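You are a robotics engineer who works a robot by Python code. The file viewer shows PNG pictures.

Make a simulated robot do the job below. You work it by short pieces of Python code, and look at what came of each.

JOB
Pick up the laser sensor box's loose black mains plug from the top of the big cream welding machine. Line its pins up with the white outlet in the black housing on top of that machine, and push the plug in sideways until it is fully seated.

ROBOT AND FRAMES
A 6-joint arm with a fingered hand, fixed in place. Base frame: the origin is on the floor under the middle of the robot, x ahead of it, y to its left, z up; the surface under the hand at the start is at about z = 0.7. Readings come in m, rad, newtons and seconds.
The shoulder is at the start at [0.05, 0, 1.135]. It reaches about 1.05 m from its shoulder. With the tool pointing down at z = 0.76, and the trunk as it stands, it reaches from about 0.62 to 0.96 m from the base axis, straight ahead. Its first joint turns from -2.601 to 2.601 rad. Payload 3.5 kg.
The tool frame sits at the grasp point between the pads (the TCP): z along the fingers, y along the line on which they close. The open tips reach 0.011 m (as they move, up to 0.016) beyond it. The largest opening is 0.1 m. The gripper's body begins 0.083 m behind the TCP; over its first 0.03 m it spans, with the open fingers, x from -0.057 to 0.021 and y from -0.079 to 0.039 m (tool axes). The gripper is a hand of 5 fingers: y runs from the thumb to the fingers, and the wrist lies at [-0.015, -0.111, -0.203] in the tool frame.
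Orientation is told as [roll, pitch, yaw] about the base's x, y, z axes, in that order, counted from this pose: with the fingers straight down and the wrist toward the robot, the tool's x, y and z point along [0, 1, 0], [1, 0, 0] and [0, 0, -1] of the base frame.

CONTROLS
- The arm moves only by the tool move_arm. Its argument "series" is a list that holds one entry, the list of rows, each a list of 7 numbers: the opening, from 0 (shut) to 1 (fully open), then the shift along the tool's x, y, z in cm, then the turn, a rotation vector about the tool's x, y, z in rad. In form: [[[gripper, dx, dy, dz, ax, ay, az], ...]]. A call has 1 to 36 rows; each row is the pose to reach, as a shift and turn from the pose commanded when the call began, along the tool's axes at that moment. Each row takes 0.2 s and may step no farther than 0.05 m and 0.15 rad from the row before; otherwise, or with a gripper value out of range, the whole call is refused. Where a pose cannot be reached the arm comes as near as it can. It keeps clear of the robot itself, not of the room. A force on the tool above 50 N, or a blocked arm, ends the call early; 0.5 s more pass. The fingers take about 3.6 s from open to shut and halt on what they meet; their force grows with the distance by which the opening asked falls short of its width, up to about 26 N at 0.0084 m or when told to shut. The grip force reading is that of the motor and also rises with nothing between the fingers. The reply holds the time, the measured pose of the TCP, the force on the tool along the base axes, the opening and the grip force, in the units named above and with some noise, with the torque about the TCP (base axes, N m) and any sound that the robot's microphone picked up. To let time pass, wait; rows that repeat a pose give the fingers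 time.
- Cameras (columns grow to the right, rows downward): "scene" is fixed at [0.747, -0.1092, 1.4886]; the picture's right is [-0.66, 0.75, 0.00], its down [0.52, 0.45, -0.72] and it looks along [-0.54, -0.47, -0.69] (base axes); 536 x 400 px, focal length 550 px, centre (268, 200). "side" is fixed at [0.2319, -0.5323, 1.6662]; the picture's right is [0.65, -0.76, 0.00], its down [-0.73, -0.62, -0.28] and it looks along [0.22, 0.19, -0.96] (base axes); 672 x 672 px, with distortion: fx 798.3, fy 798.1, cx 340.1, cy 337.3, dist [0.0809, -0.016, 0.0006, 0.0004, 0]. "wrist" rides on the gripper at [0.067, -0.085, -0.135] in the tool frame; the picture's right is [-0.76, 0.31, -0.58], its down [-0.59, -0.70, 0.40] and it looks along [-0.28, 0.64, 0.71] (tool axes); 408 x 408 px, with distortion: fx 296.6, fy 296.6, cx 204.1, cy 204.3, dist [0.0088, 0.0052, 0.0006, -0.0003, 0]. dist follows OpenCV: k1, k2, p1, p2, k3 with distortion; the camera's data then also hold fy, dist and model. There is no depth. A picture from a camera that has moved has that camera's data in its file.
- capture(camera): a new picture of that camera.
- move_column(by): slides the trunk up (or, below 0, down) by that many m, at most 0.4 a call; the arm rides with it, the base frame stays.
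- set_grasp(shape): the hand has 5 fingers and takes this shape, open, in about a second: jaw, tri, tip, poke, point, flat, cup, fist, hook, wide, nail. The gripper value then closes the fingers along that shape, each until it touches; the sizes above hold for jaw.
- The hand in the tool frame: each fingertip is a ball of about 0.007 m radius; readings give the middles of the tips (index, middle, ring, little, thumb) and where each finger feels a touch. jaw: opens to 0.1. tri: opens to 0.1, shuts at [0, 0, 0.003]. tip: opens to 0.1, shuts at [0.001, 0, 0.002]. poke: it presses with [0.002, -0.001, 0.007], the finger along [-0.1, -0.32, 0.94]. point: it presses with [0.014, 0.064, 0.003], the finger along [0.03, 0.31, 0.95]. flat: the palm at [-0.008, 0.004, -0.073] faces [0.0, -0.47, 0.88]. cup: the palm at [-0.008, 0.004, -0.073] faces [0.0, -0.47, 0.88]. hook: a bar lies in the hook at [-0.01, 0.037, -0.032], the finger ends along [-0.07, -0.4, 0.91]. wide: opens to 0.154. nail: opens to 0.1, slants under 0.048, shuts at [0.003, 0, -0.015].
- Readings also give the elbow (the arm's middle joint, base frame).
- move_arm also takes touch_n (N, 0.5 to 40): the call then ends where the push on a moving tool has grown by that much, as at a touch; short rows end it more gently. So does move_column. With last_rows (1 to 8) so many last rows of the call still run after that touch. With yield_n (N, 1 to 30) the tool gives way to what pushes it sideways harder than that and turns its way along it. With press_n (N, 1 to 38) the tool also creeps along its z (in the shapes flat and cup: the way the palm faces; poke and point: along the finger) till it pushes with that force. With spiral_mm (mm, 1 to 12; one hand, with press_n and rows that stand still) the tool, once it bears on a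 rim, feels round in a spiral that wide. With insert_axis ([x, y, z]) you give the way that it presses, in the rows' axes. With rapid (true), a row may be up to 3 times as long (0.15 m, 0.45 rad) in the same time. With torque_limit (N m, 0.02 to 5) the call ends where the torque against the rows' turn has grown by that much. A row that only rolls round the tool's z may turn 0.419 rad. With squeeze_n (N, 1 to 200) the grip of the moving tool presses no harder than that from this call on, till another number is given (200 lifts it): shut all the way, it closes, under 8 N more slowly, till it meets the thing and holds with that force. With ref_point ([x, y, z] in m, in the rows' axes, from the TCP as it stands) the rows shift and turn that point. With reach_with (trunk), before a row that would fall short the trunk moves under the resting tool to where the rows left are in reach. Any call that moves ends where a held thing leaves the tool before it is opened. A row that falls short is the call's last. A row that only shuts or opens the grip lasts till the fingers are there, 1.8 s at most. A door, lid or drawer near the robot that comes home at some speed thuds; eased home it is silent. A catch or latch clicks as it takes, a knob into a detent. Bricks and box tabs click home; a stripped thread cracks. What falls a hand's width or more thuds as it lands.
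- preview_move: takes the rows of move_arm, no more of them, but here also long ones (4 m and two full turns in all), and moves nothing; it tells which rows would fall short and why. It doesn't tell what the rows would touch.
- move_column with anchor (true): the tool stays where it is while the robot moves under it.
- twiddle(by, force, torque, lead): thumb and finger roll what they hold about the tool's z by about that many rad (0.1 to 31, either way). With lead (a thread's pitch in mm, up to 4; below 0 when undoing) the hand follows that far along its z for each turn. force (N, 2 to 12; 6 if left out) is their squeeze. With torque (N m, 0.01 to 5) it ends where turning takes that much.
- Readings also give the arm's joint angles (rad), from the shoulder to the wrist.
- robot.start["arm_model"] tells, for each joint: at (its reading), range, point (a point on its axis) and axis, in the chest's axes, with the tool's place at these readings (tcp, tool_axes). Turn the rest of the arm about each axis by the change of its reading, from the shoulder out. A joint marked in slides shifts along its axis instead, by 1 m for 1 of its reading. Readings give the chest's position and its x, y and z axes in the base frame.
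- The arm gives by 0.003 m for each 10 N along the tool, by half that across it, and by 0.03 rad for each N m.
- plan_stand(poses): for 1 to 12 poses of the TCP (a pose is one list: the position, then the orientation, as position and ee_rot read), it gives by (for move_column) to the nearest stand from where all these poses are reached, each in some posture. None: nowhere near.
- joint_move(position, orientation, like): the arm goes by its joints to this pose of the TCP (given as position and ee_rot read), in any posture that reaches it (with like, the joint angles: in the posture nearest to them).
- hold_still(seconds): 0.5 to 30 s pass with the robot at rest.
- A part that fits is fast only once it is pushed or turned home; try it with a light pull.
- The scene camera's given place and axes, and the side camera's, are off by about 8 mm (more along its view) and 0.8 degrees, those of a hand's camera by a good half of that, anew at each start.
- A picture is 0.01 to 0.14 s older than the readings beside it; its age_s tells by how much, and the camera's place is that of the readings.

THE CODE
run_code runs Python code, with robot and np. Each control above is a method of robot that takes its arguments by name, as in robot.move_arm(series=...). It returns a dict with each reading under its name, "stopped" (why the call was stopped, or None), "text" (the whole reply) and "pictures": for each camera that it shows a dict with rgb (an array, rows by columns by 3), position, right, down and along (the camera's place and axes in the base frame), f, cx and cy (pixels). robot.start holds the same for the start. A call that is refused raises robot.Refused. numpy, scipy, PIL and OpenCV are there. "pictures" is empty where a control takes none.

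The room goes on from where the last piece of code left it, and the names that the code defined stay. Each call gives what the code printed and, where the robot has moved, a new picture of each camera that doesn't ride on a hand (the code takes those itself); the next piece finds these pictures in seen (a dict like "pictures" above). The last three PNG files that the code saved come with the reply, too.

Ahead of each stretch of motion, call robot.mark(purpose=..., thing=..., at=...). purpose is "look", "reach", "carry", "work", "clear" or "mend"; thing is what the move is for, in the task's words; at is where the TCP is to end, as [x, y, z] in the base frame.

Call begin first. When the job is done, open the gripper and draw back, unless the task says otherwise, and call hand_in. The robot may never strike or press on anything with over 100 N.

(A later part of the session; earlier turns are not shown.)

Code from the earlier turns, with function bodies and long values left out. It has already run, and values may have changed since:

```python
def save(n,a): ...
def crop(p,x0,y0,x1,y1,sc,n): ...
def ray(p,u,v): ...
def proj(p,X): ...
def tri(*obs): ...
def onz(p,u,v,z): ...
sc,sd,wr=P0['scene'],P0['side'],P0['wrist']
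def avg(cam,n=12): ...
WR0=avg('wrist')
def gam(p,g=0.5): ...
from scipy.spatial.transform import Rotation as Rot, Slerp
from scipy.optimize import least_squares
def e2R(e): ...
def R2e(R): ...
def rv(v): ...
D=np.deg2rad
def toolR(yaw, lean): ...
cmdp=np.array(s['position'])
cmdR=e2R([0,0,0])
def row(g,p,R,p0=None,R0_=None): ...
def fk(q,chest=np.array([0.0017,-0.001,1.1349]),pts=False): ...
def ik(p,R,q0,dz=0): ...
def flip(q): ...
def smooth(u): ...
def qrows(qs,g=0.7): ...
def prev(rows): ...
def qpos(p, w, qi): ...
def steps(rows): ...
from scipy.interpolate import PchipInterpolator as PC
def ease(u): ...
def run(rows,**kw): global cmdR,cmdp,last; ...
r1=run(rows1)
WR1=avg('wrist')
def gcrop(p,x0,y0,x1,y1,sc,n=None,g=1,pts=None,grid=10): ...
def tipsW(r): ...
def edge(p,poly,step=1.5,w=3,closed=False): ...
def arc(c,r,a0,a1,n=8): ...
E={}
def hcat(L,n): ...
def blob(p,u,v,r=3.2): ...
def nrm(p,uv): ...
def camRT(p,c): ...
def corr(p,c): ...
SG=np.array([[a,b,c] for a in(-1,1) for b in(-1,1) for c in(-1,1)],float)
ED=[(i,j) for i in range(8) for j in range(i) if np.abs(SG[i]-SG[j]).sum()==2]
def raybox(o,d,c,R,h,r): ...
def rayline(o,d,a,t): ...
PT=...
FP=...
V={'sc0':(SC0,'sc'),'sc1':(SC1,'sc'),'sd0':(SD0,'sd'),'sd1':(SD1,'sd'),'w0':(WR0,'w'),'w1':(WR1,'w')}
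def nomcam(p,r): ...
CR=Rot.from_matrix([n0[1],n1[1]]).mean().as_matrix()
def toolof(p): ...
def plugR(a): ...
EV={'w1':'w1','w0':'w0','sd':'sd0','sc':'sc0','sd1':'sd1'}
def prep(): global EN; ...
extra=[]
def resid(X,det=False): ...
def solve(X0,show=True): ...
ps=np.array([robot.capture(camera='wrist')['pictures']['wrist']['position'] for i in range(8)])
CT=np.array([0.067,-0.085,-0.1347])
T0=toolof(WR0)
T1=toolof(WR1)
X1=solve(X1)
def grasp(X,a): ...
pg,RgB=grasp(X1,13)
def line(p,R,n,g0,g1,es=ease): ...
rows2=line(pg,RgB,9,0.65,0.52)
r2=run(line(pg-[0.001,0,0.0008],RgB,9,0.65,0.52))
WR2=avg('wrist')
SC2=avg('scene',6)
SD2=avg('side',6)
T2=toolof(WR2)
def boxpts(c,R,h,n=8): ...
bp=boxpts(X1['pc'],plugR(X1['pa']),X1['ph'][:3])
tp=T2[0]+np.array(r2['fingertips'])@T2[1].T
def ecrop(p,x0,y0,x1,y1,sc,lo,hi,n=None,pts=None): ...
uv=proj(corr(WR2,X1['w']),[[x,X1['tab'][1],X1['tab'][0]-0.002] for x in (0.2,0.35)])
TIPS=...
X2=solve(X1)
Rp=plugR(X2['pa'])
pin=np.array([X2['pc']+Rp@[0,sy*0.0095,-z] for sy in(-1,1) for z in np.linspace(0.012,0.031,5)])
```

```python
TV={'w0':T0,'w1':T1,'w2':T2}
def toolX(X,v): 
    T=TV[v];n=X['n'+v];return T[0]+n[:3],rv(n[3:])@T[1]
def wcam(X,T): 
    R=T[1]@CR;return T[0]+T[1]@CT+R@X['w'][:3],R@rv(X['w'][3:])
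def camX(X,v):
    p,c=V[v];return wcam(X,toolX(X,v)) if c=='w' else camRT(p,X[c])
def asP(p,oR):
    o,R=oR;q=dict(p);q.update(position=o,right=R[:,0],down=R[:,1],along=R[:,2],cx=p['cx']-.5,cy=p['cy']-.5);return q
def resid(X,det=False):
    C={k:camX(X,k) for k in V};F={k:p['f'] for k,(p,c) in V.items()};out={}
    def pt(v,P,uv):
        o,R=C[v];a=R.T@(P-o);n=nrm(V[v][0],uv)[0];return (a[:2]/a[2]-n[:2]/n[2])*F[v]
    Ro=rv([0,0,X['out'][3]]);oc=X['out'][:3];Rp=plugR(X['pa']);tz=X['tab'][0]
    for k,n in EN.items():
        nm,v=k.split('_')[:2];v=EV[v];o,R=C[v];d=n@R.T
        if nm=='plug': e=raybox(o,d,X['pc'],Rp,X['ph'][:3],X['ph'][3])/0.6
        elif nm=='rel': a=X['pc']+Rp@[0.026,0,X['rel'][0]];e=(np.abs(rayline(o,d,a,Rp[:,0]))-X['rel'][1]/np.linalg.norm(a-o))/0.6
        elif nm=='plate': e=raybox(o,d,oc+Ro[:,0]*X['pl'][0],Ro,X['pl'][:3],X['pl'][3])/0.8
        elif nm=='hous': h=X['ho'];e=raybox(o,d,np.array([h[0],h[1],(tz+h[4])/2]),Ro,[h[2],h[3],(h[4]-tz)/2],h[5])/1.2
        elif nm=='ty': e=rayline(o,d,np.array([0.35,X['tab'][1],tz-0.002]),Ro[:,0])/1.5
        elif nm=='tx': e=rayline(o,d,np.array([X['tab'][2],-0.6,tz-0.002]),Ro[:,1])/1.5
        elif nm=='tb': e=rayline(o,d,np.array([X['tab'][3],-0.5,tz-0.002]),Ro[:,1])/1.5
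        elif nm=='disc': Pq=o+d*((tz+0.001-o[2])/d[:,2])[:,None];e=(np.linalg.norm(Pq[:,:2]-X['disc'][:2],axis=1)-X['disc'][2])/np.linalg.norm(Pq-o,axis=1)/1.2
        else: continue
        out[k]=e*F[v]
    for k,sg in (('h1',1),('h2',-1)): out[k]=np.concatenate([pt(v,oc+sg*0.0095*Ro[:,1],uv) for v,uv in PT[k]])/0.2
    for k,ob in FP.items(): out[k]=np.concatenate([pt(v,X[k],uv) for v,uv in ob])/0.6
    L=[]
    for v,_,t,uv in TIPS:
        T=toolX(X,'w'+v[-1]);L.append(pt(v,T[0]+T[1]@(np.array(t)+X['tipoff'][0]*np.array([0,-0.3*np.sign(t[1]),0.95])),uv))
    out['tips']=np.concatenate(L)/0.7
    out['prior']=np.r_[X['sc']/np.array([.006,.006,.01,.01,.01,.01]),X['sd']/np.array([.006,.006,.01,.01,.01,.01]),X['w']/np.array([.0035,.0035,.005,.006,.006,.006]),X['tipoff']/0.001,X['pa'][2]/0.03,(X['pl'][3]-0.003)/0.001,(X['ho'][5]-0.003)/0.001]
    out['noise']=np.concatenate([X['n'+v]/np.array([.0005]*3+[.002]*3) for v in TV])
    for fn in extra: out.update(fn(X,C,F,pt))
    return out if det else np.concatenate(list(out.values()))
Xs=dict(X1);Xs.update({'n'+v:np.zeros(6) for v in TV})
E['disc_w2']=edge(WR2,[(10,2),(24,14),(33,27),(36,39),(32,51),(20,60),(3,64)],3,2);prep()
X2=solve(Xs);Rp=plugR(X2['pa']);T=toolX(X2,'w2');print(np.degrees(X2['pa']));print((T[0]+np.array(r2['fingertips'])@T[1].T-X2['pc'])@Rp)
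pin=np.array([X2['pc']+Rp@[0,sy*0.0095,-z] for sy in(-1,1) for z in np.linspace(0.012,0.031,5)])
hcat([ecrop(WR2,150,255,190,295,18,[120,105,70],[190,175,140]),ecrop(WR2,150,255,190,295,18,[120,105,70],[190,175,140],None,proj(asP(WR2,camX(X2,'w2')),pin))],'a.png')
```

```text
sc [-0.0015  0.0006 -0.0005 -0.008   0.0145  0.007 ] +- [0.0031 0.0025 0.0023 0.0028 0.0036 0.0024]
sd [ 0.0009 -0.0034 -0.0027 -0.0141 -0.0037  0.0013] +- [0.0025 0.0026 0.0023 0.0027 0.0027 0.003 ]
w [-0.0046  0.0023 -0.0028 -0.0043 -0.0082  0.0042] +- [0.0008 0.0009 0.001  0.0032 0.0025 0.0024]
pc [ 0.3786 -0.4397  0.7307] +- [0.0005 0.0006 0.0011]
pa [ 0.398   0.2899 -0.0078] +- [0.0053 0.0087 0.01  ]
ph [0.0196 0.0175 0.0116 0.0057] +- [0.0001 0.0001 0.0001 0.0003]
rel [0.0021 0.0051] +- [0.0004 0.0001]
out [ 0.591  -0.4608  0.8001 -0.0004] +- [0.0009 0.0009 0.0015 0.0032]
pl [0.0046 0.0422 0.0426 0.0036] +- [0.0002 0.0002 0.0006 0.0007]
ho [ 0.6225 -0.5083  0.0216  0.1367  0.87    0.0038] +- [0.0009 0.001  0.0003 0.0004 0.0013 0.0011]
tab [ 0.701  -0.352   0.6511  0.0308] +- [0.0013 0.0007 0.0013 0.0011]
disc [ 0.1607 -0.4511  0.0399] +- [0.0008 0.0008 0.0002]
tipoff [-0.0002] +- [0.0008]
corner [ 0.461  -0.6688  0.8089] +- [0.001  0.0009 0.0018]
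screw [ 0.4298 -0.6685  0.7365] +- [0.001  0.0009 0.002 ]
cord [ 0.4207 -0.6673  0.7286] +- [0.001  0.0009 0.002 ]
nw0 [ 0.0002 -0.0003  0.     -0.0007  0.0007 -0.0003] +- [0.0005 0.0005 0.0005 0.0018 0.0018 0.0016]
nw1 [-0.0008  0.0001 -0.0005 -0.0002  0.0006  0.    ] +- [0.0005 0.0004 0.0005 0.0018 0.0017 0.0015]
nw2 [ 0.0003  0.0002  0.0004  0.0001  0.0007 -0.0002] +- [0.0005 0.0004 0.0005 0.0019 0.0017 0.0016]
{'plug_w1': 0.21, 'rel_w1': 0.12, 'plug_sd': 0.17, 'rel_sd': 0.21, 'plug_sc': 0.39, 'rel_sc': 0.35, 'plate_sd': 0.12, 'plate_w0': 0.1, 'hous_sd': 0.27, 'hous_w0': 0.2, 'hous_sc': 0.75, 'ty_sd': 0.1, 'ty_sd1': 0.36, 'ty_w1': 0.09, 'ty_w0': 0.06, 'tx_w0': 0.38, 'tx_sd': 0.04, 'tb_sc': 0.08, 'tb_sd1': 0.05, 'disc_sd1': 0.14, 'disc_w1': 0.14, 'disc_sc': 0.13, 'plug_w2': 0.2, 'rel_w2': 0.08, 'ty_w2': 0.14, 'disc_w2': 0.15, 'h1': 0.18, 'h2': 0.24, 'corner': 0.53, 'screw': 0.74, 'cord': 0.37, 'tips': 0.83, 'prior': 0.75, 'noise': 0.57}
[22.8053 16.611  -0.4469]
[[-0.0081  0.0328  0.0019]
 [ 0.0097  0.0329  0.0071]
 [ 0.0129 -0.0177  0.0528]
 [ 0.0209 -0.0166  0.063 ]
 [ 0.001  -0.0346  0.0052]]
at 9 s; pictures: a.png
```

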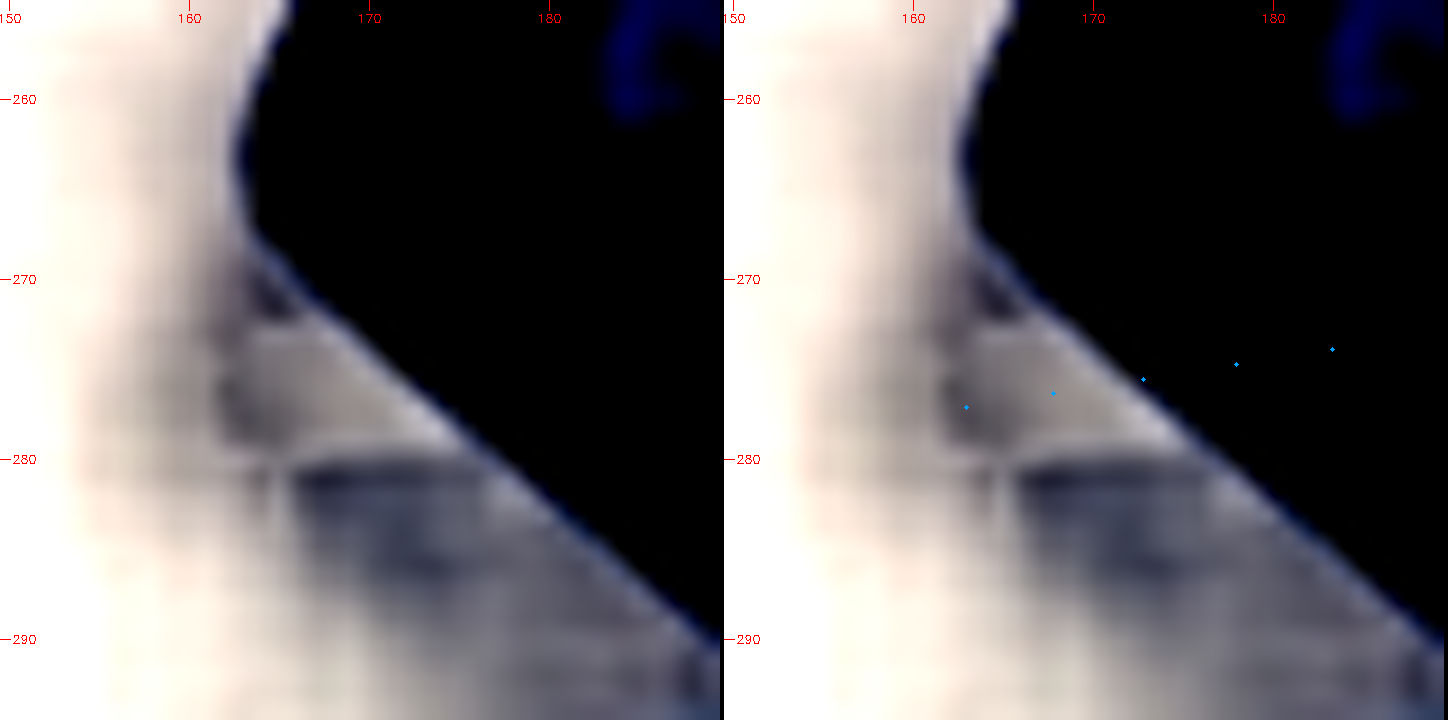

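```python
pn=cmdp+Rp@[-0.0008,0.0007,-0.004]
robot.mark(purpose='reach',thing='black mains plug',at=[float(x) for x in pn])
rows=line(pn,cmdR,3,0.52,0.44)+[row(g,pn,cmdR) for g in (0.39,0.34,0.29,0.0)]
r3=run(rows)
WR3=avg('wrist');T3=toolof(WR3);print(T3[0],R2e(T3[1]))
gcrop(WR3,125,180,275,335,7,'a.png',0.6,E['plug_w2'])
```

```text
clock: 11.5
position: [0.3774, -0.4383, 0.7344]
ee_rot: [0.055, 0.002, 1.967]
contact_force: [0.1, -1.0, 1.7]
mean force: [0.23, -0.06, -0.18]
torque: [0.02, 0.02, -0.01]
gripper_width: 0.0288
finger_force: 26.1
shape: tri
fingertips: [[0.0083, 0.0219, 0.004], [-0.0079, 0.0219, 0.0023], [-0.0223, -0.0184, -0.0515], [-0.0322, -0.0177, -0.0601], [0.0005, -0.0232, 0.0019]]
touch: [[0.0089, 0.018, 0.0037], [-0.0083, 0.0177, 0.0026], -, -, [0.0, -0.0185, 0.0023]]
joint angles: [0.93, 1.278, 0.0, 0.209, 0.106, -1.915, -2.876]
elbow: [0.388, -0.4531, 0.9674]
joints allow a turn about the tool's z of: [2.793, -0.175]
trunk travel left (down, up): [-0.63, 0.08]
chest position: [0.0006, -0.0013, 1.1357]
chest axes: [[1.0, 0.0, -0.0003], [0.0, 1.0, 0.0005], [0.0003, -0.0005, 1.0]]
cmd [ 0.3768 -0.4396  0.7329] [0.0579 0.     1.9666]
[ 0.3766 -0.4397  0.7333] [0.0575 0.0022 1.9682]
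at 11 s; pictures: scene, side, a.png
```

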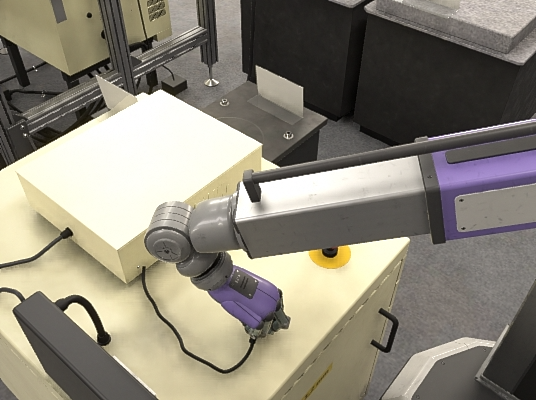

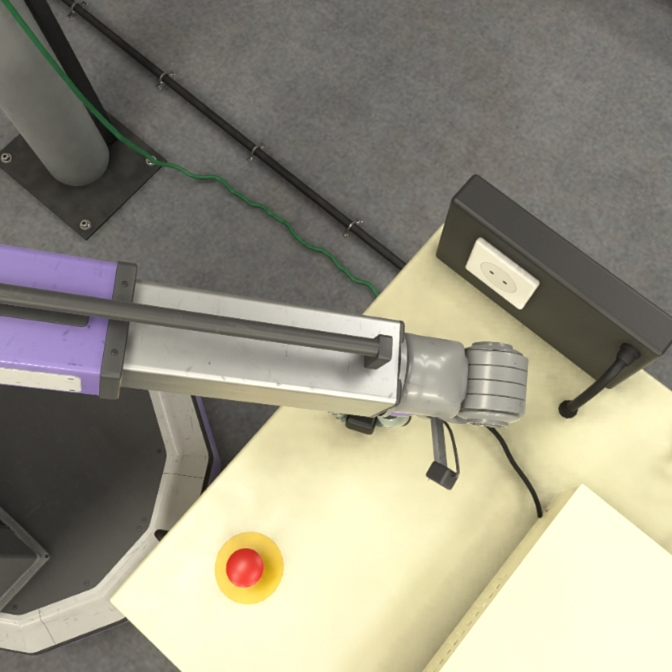

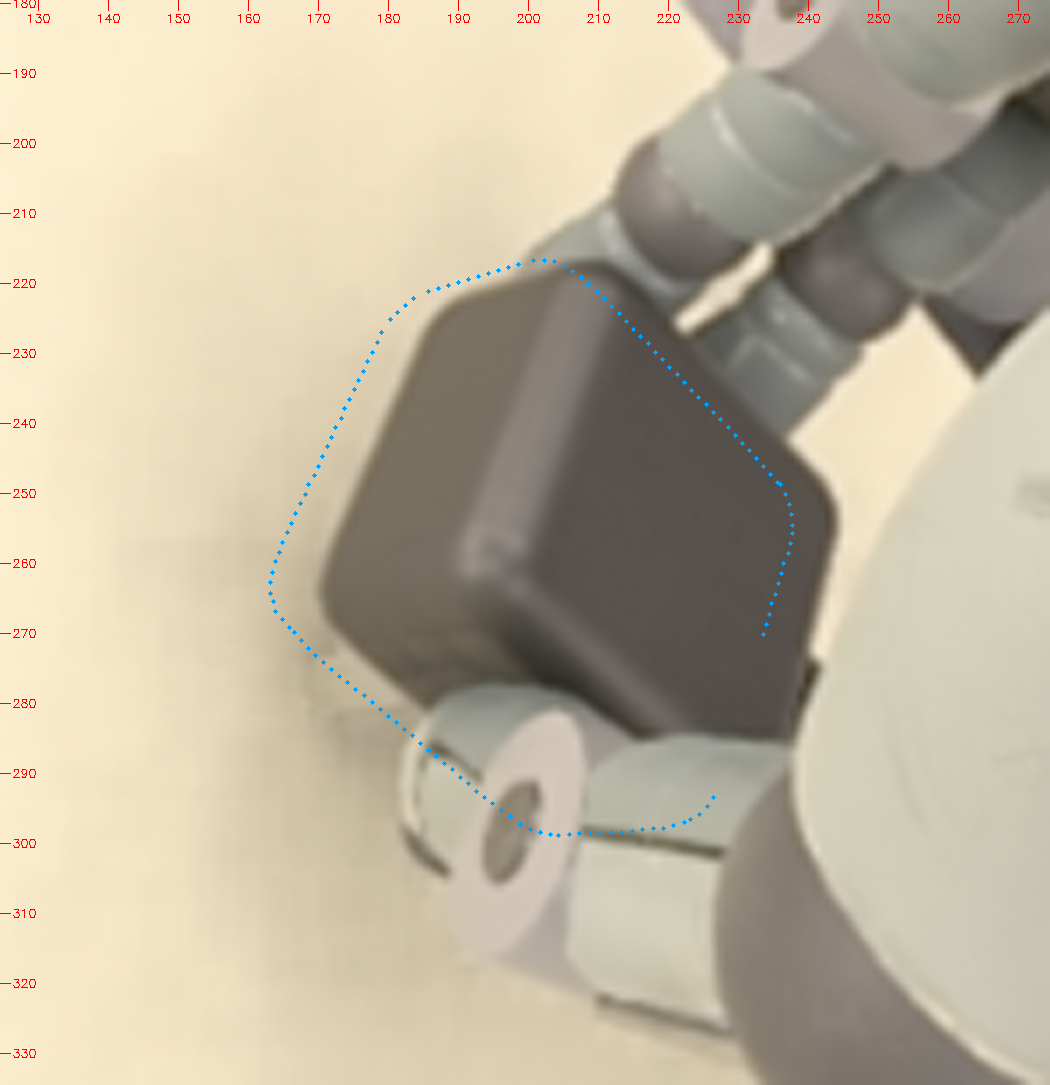

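```python
I3=(np.zeros(3),np.eye(3))
def inhand(X,pts,p,c0,Rh0,sig=(0.003,0.05)):
    o,R=wcam(X,I3);d=nrm(p,pts)@R.T
    f=lambda x:np.r_[raybox(o,d,c0+x[:3],rv(x[3:])@Rh0,X['ph'][:3],X['ph'][3])*p['f']/0.3,x[:3]/sig[0],x[3:]/sig[1]]
    r=least_squares(f,np.zeros(6),x_scale=0.01,loss='soft_l1');print('inhand d',r.x[:3],np.degrees(r.x[3:]),'rms',np.sqrt(np.mean(r.fun**2))*0.3,'sd',np.sqrt(np.diag(np.linalg.inv(r.jac.T@r.jac))))
    return c0+r.x[:3],rv(r.x[3:])@Rh0
def plugedge(p): return np.vstack([edge(p,[(182,277.7),(173,270),(170.2,265.5),(170.7,260),(186,226),(190,222),(197,219.3)],w=2),edge(p,[(238.5,244),(243,249.5),(244.3,255),(240.7,271)],w=2),edge(p,[(202,217.7),(209,216.5),(213,218),(220,225.3)],w=1.5)])
e3=plugedge(WR3)
c3,Rh3=inhand(X2,e3,WR3,T3[1].T@(X2['pc']-T3[0]),T3[1].T@Rp);print(c3,Rh3)
def seat(X,c,Rh,gap):
    Ro=rv([0,0,X['out'][3]]);Rpl=Ro@np.array([[0,0,-1],[0,-1,0],[-1,0,0.]]).T
    R=Rpl@Rh.T;pc=X['out'][:3]-Ro[:,0]*(0.0118+gap);return pc-R@c,R
ppre,Ri=seat(X2,c3,Rh3,0.05);pse,_=seat(X2,c3,Rh3,0);print(ppre,pse,Ri)
qa=np.array(r3['joint angles']);qa=ik(cmdp,cmdR,qa);qb=ik(ppre,Ri,np.array([0.8,1,0,0.09,2.7,-0.38,-1.4]));print(qa,qb,ik(pse,Ri,qb))
def carry(N):
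    qs=[];q=qa
    for u in ease(np.linspace(0,1,N+1)[1:]):
        w=qa[4:]+(qb[4:]-qa[4:])*np.array([PC([0,0.1,0.5,1],[0,0.01,0.3,1])(u),PC([0,0.1,0.5,0.8,1],[0,0.06,0.62,0.95,1])(u),PC([0,0.1,0.5,0.75,1],[0,0.04,0.85,1.1,1])(u)])
        h=PC([0,0.1,0.5,1],[0,0.02,0.5,1])(u);z=PC([0,0.1,0.4,1],[0,0.35,0.9,1])(u)
        q=qpos(cmdp+(ppre-cmdp)*np.array([h,h,z]),w,q);qs.append(q)
    return qs
qs=carry(36)
for q in qs[1::2]:
    p,R,o=fk(q,pts=True);Rw=R@Rh3;ce=p+R@c3+Rw[:,0]*0.032
    print(q[3:].round(2),p.round(3),'wrist',o[5].round(3),'cam',(p+R@CT).round(3),'cord',Rw[:,0].round(2),'pins',(-Rw[:,2]).round(2),round(np.linalg.norm(ce-X2['cord']),3))
def unwrap(rows):
    prevv=np.zeros(3)
    for r in rows:
        v=np.array(r[4:]);n=np.linalg.norm(v)
        if n>1e-6:
            v2=v*(n-2*np.pi)/n
            if np.linalg.norm(v2-prevv)<np.linalg.norm(v-prevv): v=v2
        r[4:]=[float(x) for x in v];prevv=v
    return rows
rows4=unwrap([row(0,*fk(q)) for q in qs]);print(steps(rows4),np.linalg.norm(np.diff(np.array(rows4)[:,4:],axis=0),axis=1).max(),rows4[-1]);print(prev(rows4))
```

```text
inhand d [0.0015 0.0007 0.0007] [ 0.5062  0.5141 -0.6515] rms 0.15390752476094557 sd [0.0001 0.0002 0.0003 0.0094 0.0069 0.0041]
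[-0.0005 -0.0001  0.0032] [[-0.971   0.014  -0.2389]
 [ 0.0102  0.9998  0.0172]
 [ 0.2391  0.0142 -0.9709]]
[ 0.5262 -0.4609  0.8013] [ 0.5762 -0.4609  0.8013] [[ 0.2389 -0.0175  0.9709]
 [-0.0141 -0.9998 -0.0146]
 [ 0.971  -0.0102 -0.2391]]
[ 0.9348  1.2754  0.      0.2109  0.1052 -1.9159 -2.8793] [ 0.8983  0.9765  0.      0.0543  2.6144 -0.4446 -1.2695] [ 0.8159  1.0092  0.      0.0818  2.7682 -0.3851 -1.3883]
[ 0.2   0.11 -1.89 -2.87] [ 0.377 -0.44   0.741] wrist [ 0.44  -0.526  0.947] cam [ 0.352 -0.536  0.883] cord [ 0.89  0.36 -0.29] pins [-0.25 -0.16 -0.96] 0.239
[ 0.19  0.12 -1.86 -2.84] [ 0.379 -0.44   0.751] wrist [ 0.433 -0.519  0.962] cam [ 0.346 -0.529  0.896] cord [ 0.91  0.32 -0.28] pins [-0.23 -0.19 -0.95] 0.238
[ 0.17  0.14 -1.8  -2.79] [ 0.381 -0.44   0.76 ] wrist [ 0.424 -0.51   0.977] cam [ 0.339 -0.519  0.908] cord [ 0.93  0.25 -0.27] pins [-0.21 -0.23 -0.95] 0.236
[ 0.15  0.19 -1.72 -2.67] [ 0.387 -0.441  0.77 ] wrist [ 0.411 -0.5    0.992] cam [ 0.328 -0.503  0.92 ] cord [ 0.97  0.1  -0.24] pins [-0.2  -0.27 -0.94] 0.231
[ 0.13  0.27 -1.6  -2.48] [ 0.396 -0.442  0.779] wrist [ 0.393 -0.491  1.006] cam [ 0.317 -0.479  0.928] cord [ 0.97 -0.14 -0.17] pins [-0.21 -0.28 -0.94] 0.223
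[ 0.11  0.39 -1.46 -2.24] [ 0.409 -0.444  0.787] wrist [ 0.372 -0.483  1.013] cam [ 0.31  -0.449  0.929] cord [ 0.89 -0.45 -0.09] pins [-0.21 -0.22 -0.95] 0.215
[ 0.1   0.53 -1.3  -1.96] [ 0.424 -0.446  0.793] wrist [ 0.349 -0.477  1.01 ] cam [ 0.313 -0.42   0.923] cord [ 0.67 -0.74 -0.04] pins [-0.16 -0.1  -0.98] 0.207
[ 0.08  0.69 -1.14 -1.7 ] [ 0.438 -0.448  0.795] wrist [ 0.326 -0.471  0.997] cam [ 0.326 -0.397  0.916] cord [ 0.37 -0.93 -0.07] pins [-0.03  0.07 -1.  ] 0.2
[ 0.07  0.86 -1.   -1.51] [ 0.452 -0.45   0.797] wrist [ 0.308 -0.462  0.978] cam [ 0.342 -0.382  0.911] cord [ 0.09 -0.98 -0.18] pins [ 0.14  0.19 -0.97] 0.197
[ 0.06  1.03 -0.87 -1.36] [ 0.463 -0.452  0.798] wrist [ 0.293 -0.449  0.956] cam [ 0.356 -0.372  0.909] cord [-0.12 -0.93 -0.33] pins [ 0.34  0.28 -0.9 ] 0.197
[ 0.05  1.23 -0.74 -1.22] [ 0.474 -0.453  0.799] wrist [ 0.286 -0.431  0.933] cam [ 0.372 -0.367  0.909] cord [-0.28 -0.8  -0.52] pins [ 0.54  0.32 -0.78] 0.2
[ 0.04  1.45 -0.62 -1.13] [ 0.484 -0.455  0.8  ] wrist [ 0.285 -0.412  0.911] cam [ 0.385 -0.366  0.91 ] cord [-0.35 -0.63 -0.69] pins [ 0.71  0.31 -0.64] 0.205
[ 0.04  1.67 -0.54 -1.11] [ 0.493 -0.456  0.8  ] wrist [ 0.289 -0.396  0.893] cam [ 0.394 -0.367  0.91 ] cord [-0.34 -0.48 -0.81] pins [ 0.83  0.26 -0.5 ] 0.211
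[ 0.04  1.89 -0.5  -1.12] [ 0.502 -0.457  0.801] wrist [ 0.295 -0.384  0.876] cam [ 0.399 -0.37   0.909] cord [-0.28 -0.34 -0.9 ] pins [ 0.91  0.22 -0.36] 0.217
[ 0.05  2.1  -0.48 -1.14] [ 0.51  -0.459  0.801] wrist [ 0.303 -0.373  0.862] cam [ 0.403 -0.373  0.907] cord [-0.2  -0.21 -0.96] pins [ 0.96  0.16 -0.24] 0.223
[ 0.05  2.3  -0.46 -1.17] [ 0.516 -0.459  0.801] wrist [ 0.312 -0.363  0.851] cam [ 0.407 -0.375  0.904] cord [-0.12 -0.11 -0.99] pins [ 0.99  0.1  -0.13] 0.229
[ 0.05  2.47 -0.45 -1.22] [ 0.522 -0.46   0.801] wrist [ 0.32  -0.354  0.843] cam [ 0.41  -0.375  0.902] cord [-0.05 -0.04 -1.  ] pins [ 1.    0.05 -0.06] 0.233
[ 0.05  2.61 -0.44 -1.27] [ 0.526 -0.461  0.801] wrist [ 0.328 -0.347  0.836] cam [ 0.413 -0.375  0.899] cord [ 0.  0. -1.] pins [ 1. -0. -0.] 0.237
(np.float64(0.7988094009700628), np.float64(0.20604154840150427)) 0.2091872902720972 [0.0, -12.547526171032573, -7.727876202683004, -7.5848530463755015, -2.2114235404557574, -0.41583638305616943, 2.6537436098108245]
every row is in reach
at 11 s; pictures: scene, side
```

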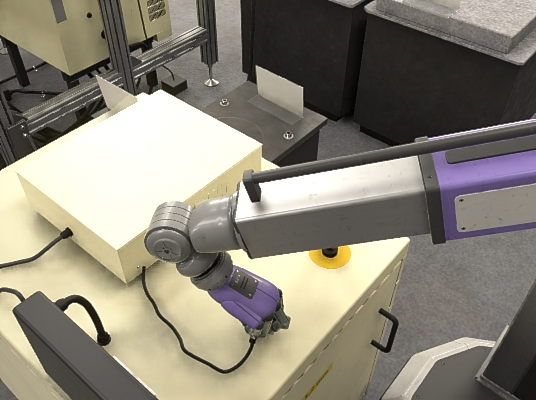

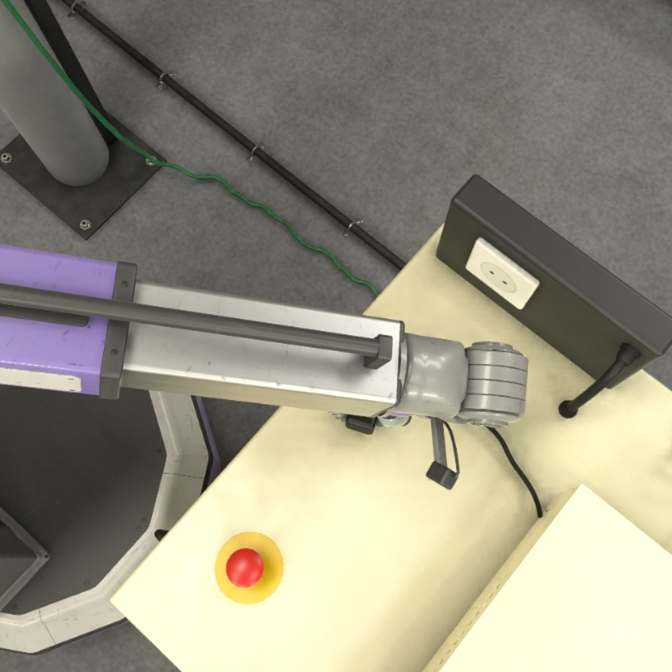

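```python
qd=np.array([qa]+carry(200));PR=[fk(q) for q in qd]
Pd=np.array([a for a,b in PR]);Rd=Rot.from_matrix([b for a,b in PR])
ds=np.hypot((Rd[:-1].inv()*Rd[1:]).magnitude(),7*np.linalg.norm(np.diff(Pd,axis=0),axis=1));S=np.r_[0,np.cumsum(ds)]
v=np.ones(36);v[:2]=[0.4,0.75];v[-3:]=[0.8,0.55,0.3];U=np.cumsum(v)/v.sum()*S[-1]
qs=np.array([np.interp(U,S,qd[:,k]) for k in range(7)]).T
rows4=unwrap([row(0,*fk(q)) for q in qs]);st=steps(rows4);t=prev(rows4);print(st,t)
assert st[1]<0.148 and t.startswith('every')
robot.mark(purpose='carry',thing='black mains plug',at=[float(x) for x in ppre])
r4=run(rows4)
WR4=avg('wrist');SC4=avg('scene',8);SD4=avg('side',8);T4=toolof(WR4);print(T4[0],R2e(T4[1]))
gcrop(WR4,0,0,408,408,3,'a.png',grid=50)
gcrop(SD4,410,220,550,360,7,'b.png',0.7)
```

```text
(np.float64(1.1122088239973245), np.float64(0.12487558333252095)) every row is in reach
clock: 19.0
position: [0.5262, -0.4594, 0.8021]
ee_rot: [1.326, 0.014, -1.592]
contact_force: [-0.1, -0.2, -0.1]
torque: [0.02, 0.02, -0.02]
gripper_width: 0.0274
finger_force: 26.0
shape: tri
fingertips: [[0.0083, 0.0219, 0.004], [-0.0079, 0.0219, 0.0023], [-0.0232, -0.0191, -0.0549], [-0.0317, -0.0167, -0.0636], [0.0005, -0.0232, 0.0019]]
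touch: [[0.0089, 0.0182, 0.0045], [-0.0083, 0.0186, 0.0037], -, -, [0.0006, -0.0174, 0.0015]]
joint angles: [0.89, 0.981, 0.0, 0.054, 2.63, -0.433, -1.279]
elbow: [0.2764, -0.2793, 0.8954]
joints allow a turn about the tool's z of: [0.175, -0.524]
trunk travel left (down, up): [-0.63, 0.08]
chest position: [0.0006, -0.001, 1.1356]
chest axes: [[1.0, 0.0, -0.0002], [0.0, 1.0, 0.0002], [0.0002, -0.0002, 1.0]]
cmd [ 0.5262 -0.4609  0.8013] [ 1.3294  0.0102 -1.5883]
[ 0.5291 -0.4593  0.8018] [ 1.3278  0.0135 -1.5903]
at 19 s; pictures: scene, side, a.png, b.png
```

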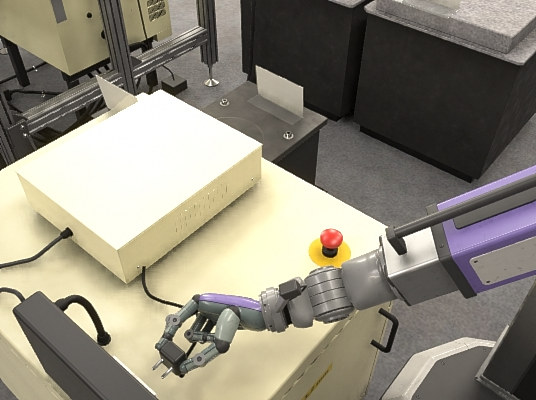

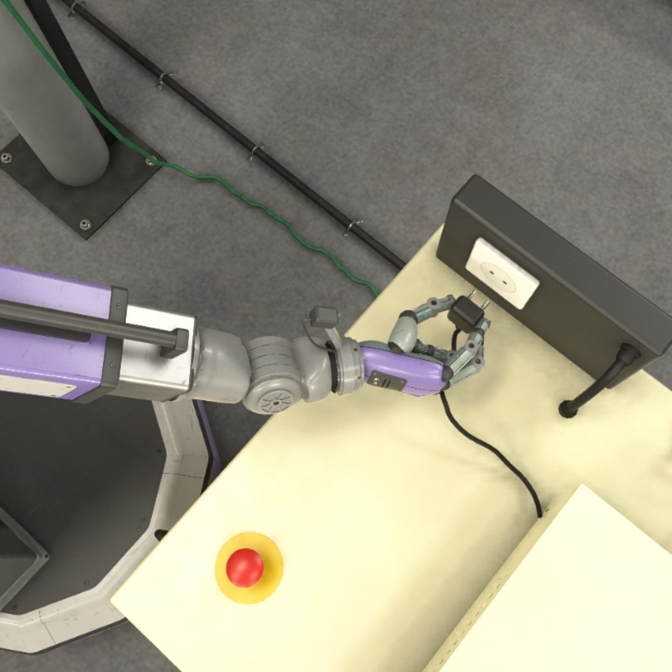

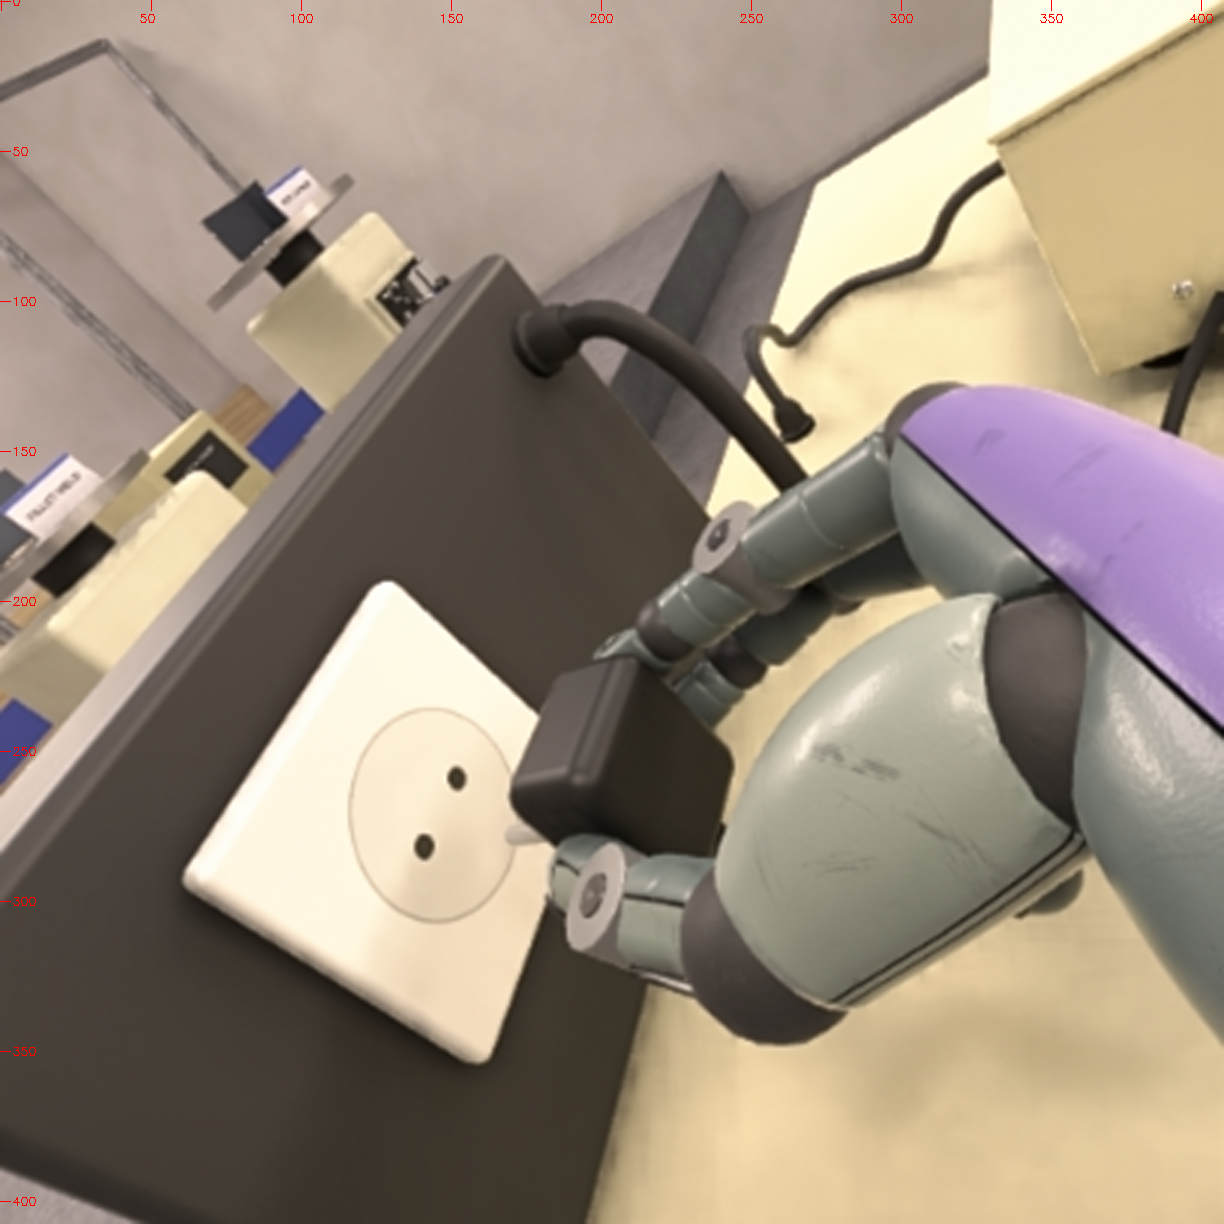

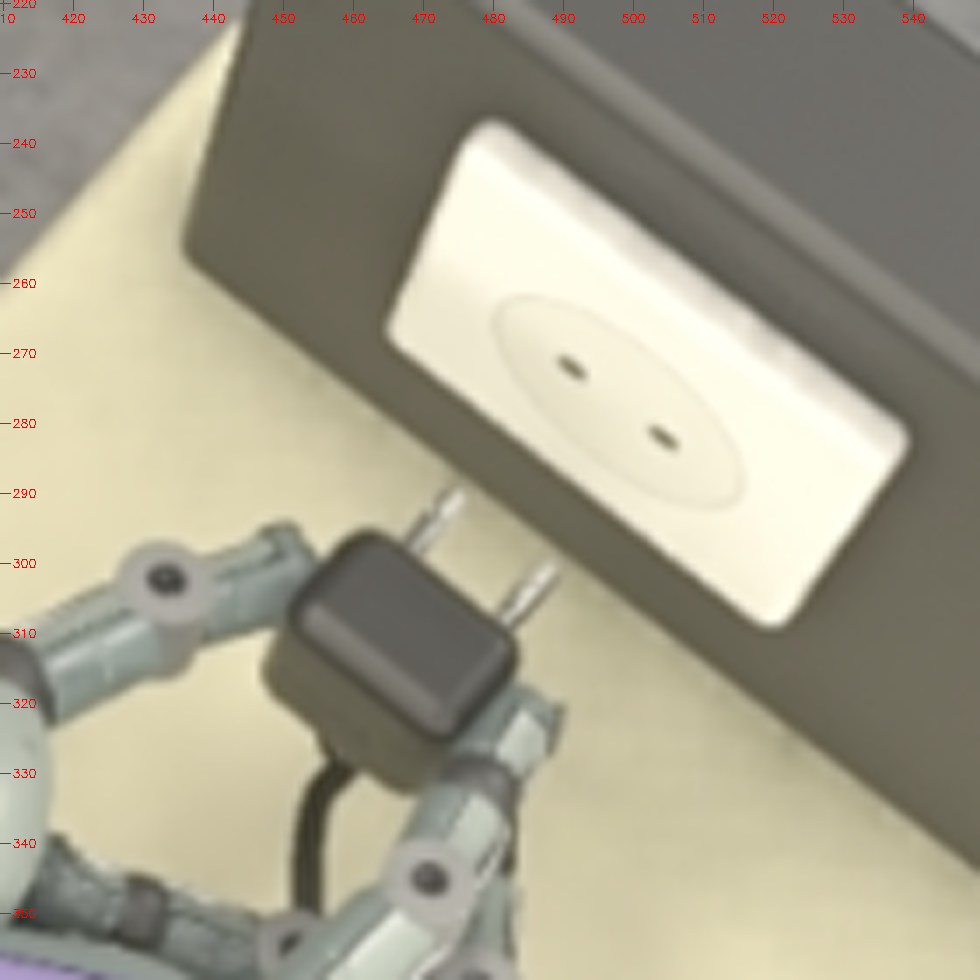

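```python
ps=np.array([robot.capture(camera='wrist')['pictures']['wrist']['position'] for i in range(3)]);print(ps,WR4['position'])
WR4b=avg('wrist');print(blob(WR4,141,282,5.5),blob(WR4b,141,282,5.5))
WR4=WR4b;SC4=avg('scene',8);SD4=avg('side',8);T4=toolof(WR4);print(T4[0],R2e(T4[1]))
E['held_w4']=np.vstack([edge(WR4,[(175,272),(171,268),(170,264),(171,258.5),(178.5,240)],w=2),edge(WR4,[(238.5,244),(243,250),(244.3,255),(240.7,271)],w=2),edge(WR4,[(181,235),(185.5,226),(190,223),(196,221)],w=1.5),edge(WR4,[(179,276),(183.5,280)],w=1.5),edge(WR4,[(224.5,230),(234,240)],w=1.5)])
E['held_sd4']=np.vstack([edge(SD4,[(456,299),(459.5,295.7),(462.5,295),(466,296.7)],1,1.5),edge(SD4,[(471,300.3),(479,306.3)],1,1.5),edge(SD4,[(483,311.5),(483.7,314),(482.5,316.3)],1,1.2),edge(SD4,[(448.3,311.5),(447,315.5),(448.5,319),(454,323.3)],1,1.5),edge(SD4,[(463,330.5),(467.5,333)],1,1.5)])
E['plate_w4']=edge(WR4,[(176,235),(133,195),(128.5,193.2),(124,195.5),(61.5,289),(60.7,293),(63,296.5),(155,353),(160,354),(163.3,351.3),(180.5,303)],3,2)
E['hous_w4']=np.vstack([edge(WR4,[(215,331),(195.5,404)],4,2),edge(WR4,[(168,86),(178,98)],3,2),edge(WR4,[(195,119),(233,168)],4,2)])
hcat([gcrop(WR4,160,205,255,300,8,None,0.6,E['held_w4']),gcrop(SD4,440,280,500,340,12,None,0.7,E['held_sd4'])],'a.png')
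hcat([gcrop(SC4,145,330,200,385,14,None,0.7),gcrop(WR4,320,35,408,130,8)],'b.png')
```

```text
[[ 0.4161 -0.3734  0.9004]
 [ 0.4161 -0.3734  0.9004]
 [ 0.4161 -0.3734  0.9004]] [ 0.4161 -0.3734  0.9004]
[140.9889 281.8559] [140.9919 281.8575]
[ 0.5291 -0.4593  0.8018] [ 1.3278  0.0135 -1.5903]
at 19 s; pictures: a.png, b.png
```

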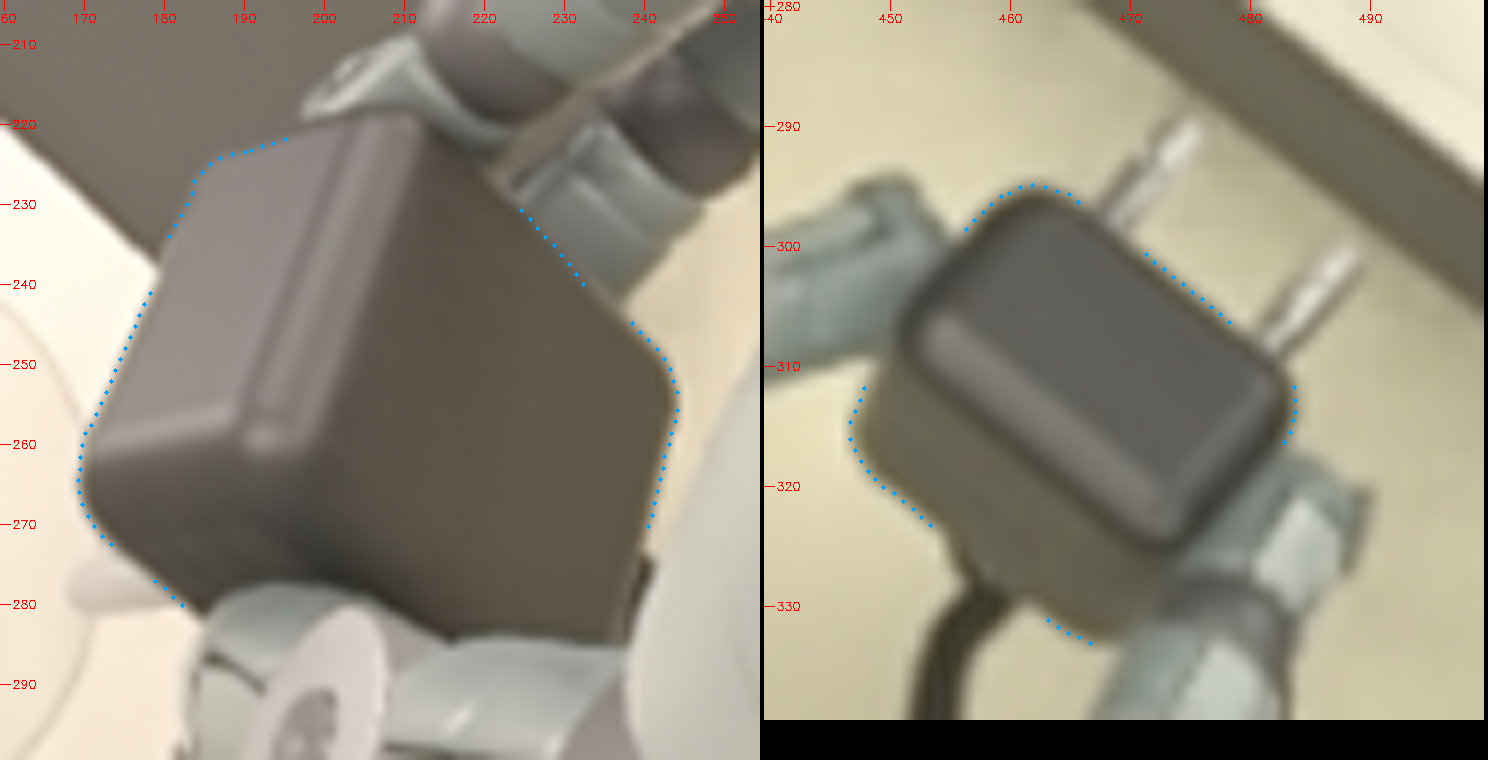

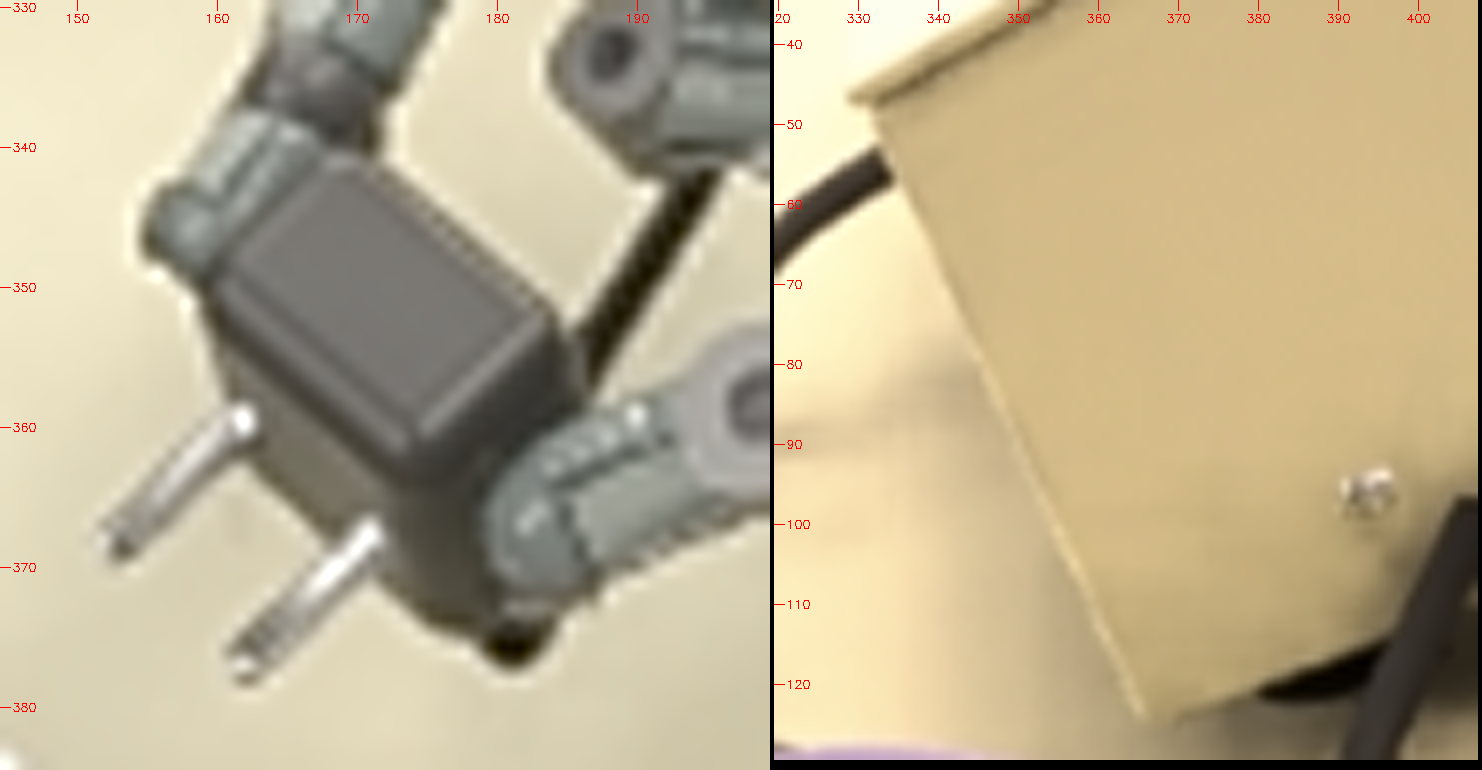

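```python
V.update({'w4':(WR4,'w'),'sd4':(SD4,'sd'),'sc4':(SC4,'sc')});EV.update({k:k for k in('w4','sd4','sc4')})
TV['w4']=((T4[0]+np.array(r4['position']))/2,T4[1])
E['held_sc4']=np.vstack([edge(SC4,[(173.5,342.7),(183,350.3)],1,1.2),edge(SC4,[(163.3,364.5),(167,368)],1,1.2),edge(SC4,[(171.5,372),(175,374.7)],1,1.2),edge(SC4,[(158.8,352),(160,357)],1,1.2)])
PT['h1'].append(('w4',blob(WR4,141,282,5.5)));PT['h2'].append(('w4',blob(WR4,152,259,5.5)))
FP['screw'].append(('w4',(393.7,96.2)));FP['corner'].append(('w4',(328.3,46)))
def held(X,v='w4'):
    T=toolX(X,v);return T[0]+T[1]@(c3+X['ih'][:3]),T[1]@rv(X['ih'][3:])@Rh3
def ex4(X,C,F,pt):
    out={};c,R=held(X)
    for k in('held_w4','held_sd4','held_sc4'):
        v=k.split('_')[1];o,Rc=C[v];out[k]=raybox(o,EN[k]@Rc.T,c,R,X['ph'][:3],X['ph'][3])*F[v]/0.6
    px,L=X['pin']
    out['pins']=np.concatenate([pt(v,c+R@[px,sy*0.0095,-L],uv) for v,sy,uv in [('w4',-1,(171.3,277.7)),('sd4',-1,(474.5,290.6)),('sd4',1,(487.5,301.1)),('sc4',1,(153.1,368)),('sc4',-1,(162,376.8))]]+[pt('w2',X['pc']+plugR(X['pa'])@[px,-0.0095,-L],(165,276.7))])/0.3
    out['ihp']=np.r_[X['ih']/np.array([.002]*3+[.04]*3),px/0.0005]
    return out
extra=[ex4];prep()
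Xs=dict(X2);Xs.update(nw4=np.zeros(6),ih=np.zeros(6),pin=np.array([0,0.029]))
X4=solve(Xs);c,R=held(X4);print(c,R)
Ro=rv([0,0,X4['out'][3]]);Rpl=Ro@np.array([[0,0,-1],[0,-1,0],[-1,0,0.]]).T
print('rot needed deg',np.degrees(Rot.from_matrix(Rpl@R.T).as_rotvec()))
for sy in(-1,1): print('tip-hole',c+R@[X4['pin'][0],sy*0.0095,-X4['pin'][1]-0.002]-(X4['out'][:3]-sy*0.0095*Ro[:,1]))
print(toolX(X4,'w4')[0],cmdp)
```

```text
sc [-0.002   0.0012 -0.0021 -0.0074  0.0152  0.0071] +- [0.0022 0.0021 0.0017 0.0023 0.0026 0.0019]
sd [ 0.0002 -0.0035 -0.0038 -0.0139 -0.0032  0.0015] +- [0.0023 0.0022 0.0018 0.0023 0.0025 0.002 ]
w [-0.0045  0.0018 -0.0032 -0.0055 -0.0078  0.0039] +- [0.0005 0.0006 0.0006 0.002  0.0019 0.0018]
pc [ 0.3787 -0.4394  0.7304] +- [0.0004 0.0004 0.0007]
pa [ 0.3973  0.2908 -0.0104] +- [0.0045 0.0075 0.0073]
ph [0.0197 0.0176 0.0118 0.0059] +- [0.0001 0.0001 0.0001 0.0002]
rel [0.0021 0.0051] +- [0.0004 0.0001]
out [ 0.5911 -0.4607  0.8004 -0.0007] +- [0.0006 0.0004 0.0006 0.0022]
pl [0.0047 0.0422 0.0422 0.0034] +- [0.0001 0.0002 0.0002 0.0004]
ho [ 0.623  -0.5081  0.0216  0.1369  0.87    0.004 ] +- [0.0007 0.0005 0.0003 0.0004 0.0009 0.001 ]
tab [ 0.7008 -0.3516  0.6516  0.0303] +- [0.0008 0.0006 0.001  0.001 ]
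disc [ 0.1604 -0.4507  0.0399] +- [0.0007 0.0007 0.0002]
tipoff [-0.0005] +- [0.0005]
corner [ 0.461  -0.6689  0.8085] +- [0.0006 0.0007 0.0009]
screw [ 0.43   -0.6686  0.7362] +- [0.0006 0.0008 0.0011]
cord [ 0.4208 -0.6673  0.7284] +- [0.0008 0.0008 0.0018]
nw0 [ 0.0003 -0.0002  0.      0.      0.0002 -0.    ] +- [0.0005 0.0005 0.0005 0.0016 0.0017 0.0015]
nw1 [-0.0007  0.0002 -0.0006 -0.0002  0.0008 -0.0002] +- [0.0005 0.0004 0.0005 0.0018 0.0017 0.0015]
nw2 [ 0.0005  0.0003  0.0001  0.0002  0.0009 -0.0005] +- [0.0004 0.0004 0.0004 0.0018 0.0017 0.0016]
nw4 [-0.0001 -0.0003  0.0003 -0.      0.0012  0.0009] +- [0.0005 0.0005 0.0005 0.0017 0.0019 0.0018]
ih [-0.0004  0.0003  0.0011 -0.0146 -0.0254  0.0006] +- [0.0003 0.0003 0.0006 0.0068 0.0074 0.0071]
pin [-0.0002  0.0289] +- [0.0003 0.0002]
{'plug_w1': 0.23, 'rel_w1': 0.11, 'plug_sd': 0.18, 'rel_sd': 0.2, 'plug_sc': 0.38, 'rel_sc': 0.35, 'plate_sd': 0.13, 'plate_w0': 0.12, 'hous_sd': 0.27, 'hous_w0': 0.2, 'hous_sc': 0.75, 'ty_sd': 0.1, 'ty_sd1': 0.37, 'ty_w1': 0.08, 'ty_w0': 0.05, 'tx_w0': 0.38, 'tx_sd': 0.03, 'tb_sc': 0.09, 'tb_sd1': 0.06, 'disc_sd1': 0.14, 'disc_w1': 0.14, 'disc_sc': 0.13, 'plug_w2': 0.23, 'rel_w2': 0.08, 'ty_w2': 0.14, 'disc_w2': 0.14, 'plate_w4': 0.15, 'hous_w4': 0.33, 'h1': 0.47, 'h2': 0.27, 'corner': 0.45, 'screw': 0.65, 'cord': 0.4, 'tips': 0.85, 'prior': 0.77, 'noise': 0.53, 'held_w4': 0.58, 'held_sd4': 0.21, 'held_sc4': 0.19, 'pins': 0.93, 'ihp': 0.38}
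[ 0.5314 -0.4598  0.8004] [[-0.0283 -0.0154 -0.9995]
 [ 0.001  -0.9999  0.0154]
 [-0.9996 -0.0006  0.0283]]
rot needed deg [-0.0473 -1.6204  0.8422]
tip-hole [-0.0286  0.0004 -0.0007]
tip-hole [-0.0288  0.0004 -0.0007]
[ 0.5275 -0.4596  0.8023] [ 0.5262 -0.4609  0.8013]
at 19 s; pictures: none, as the robot has not moved
```

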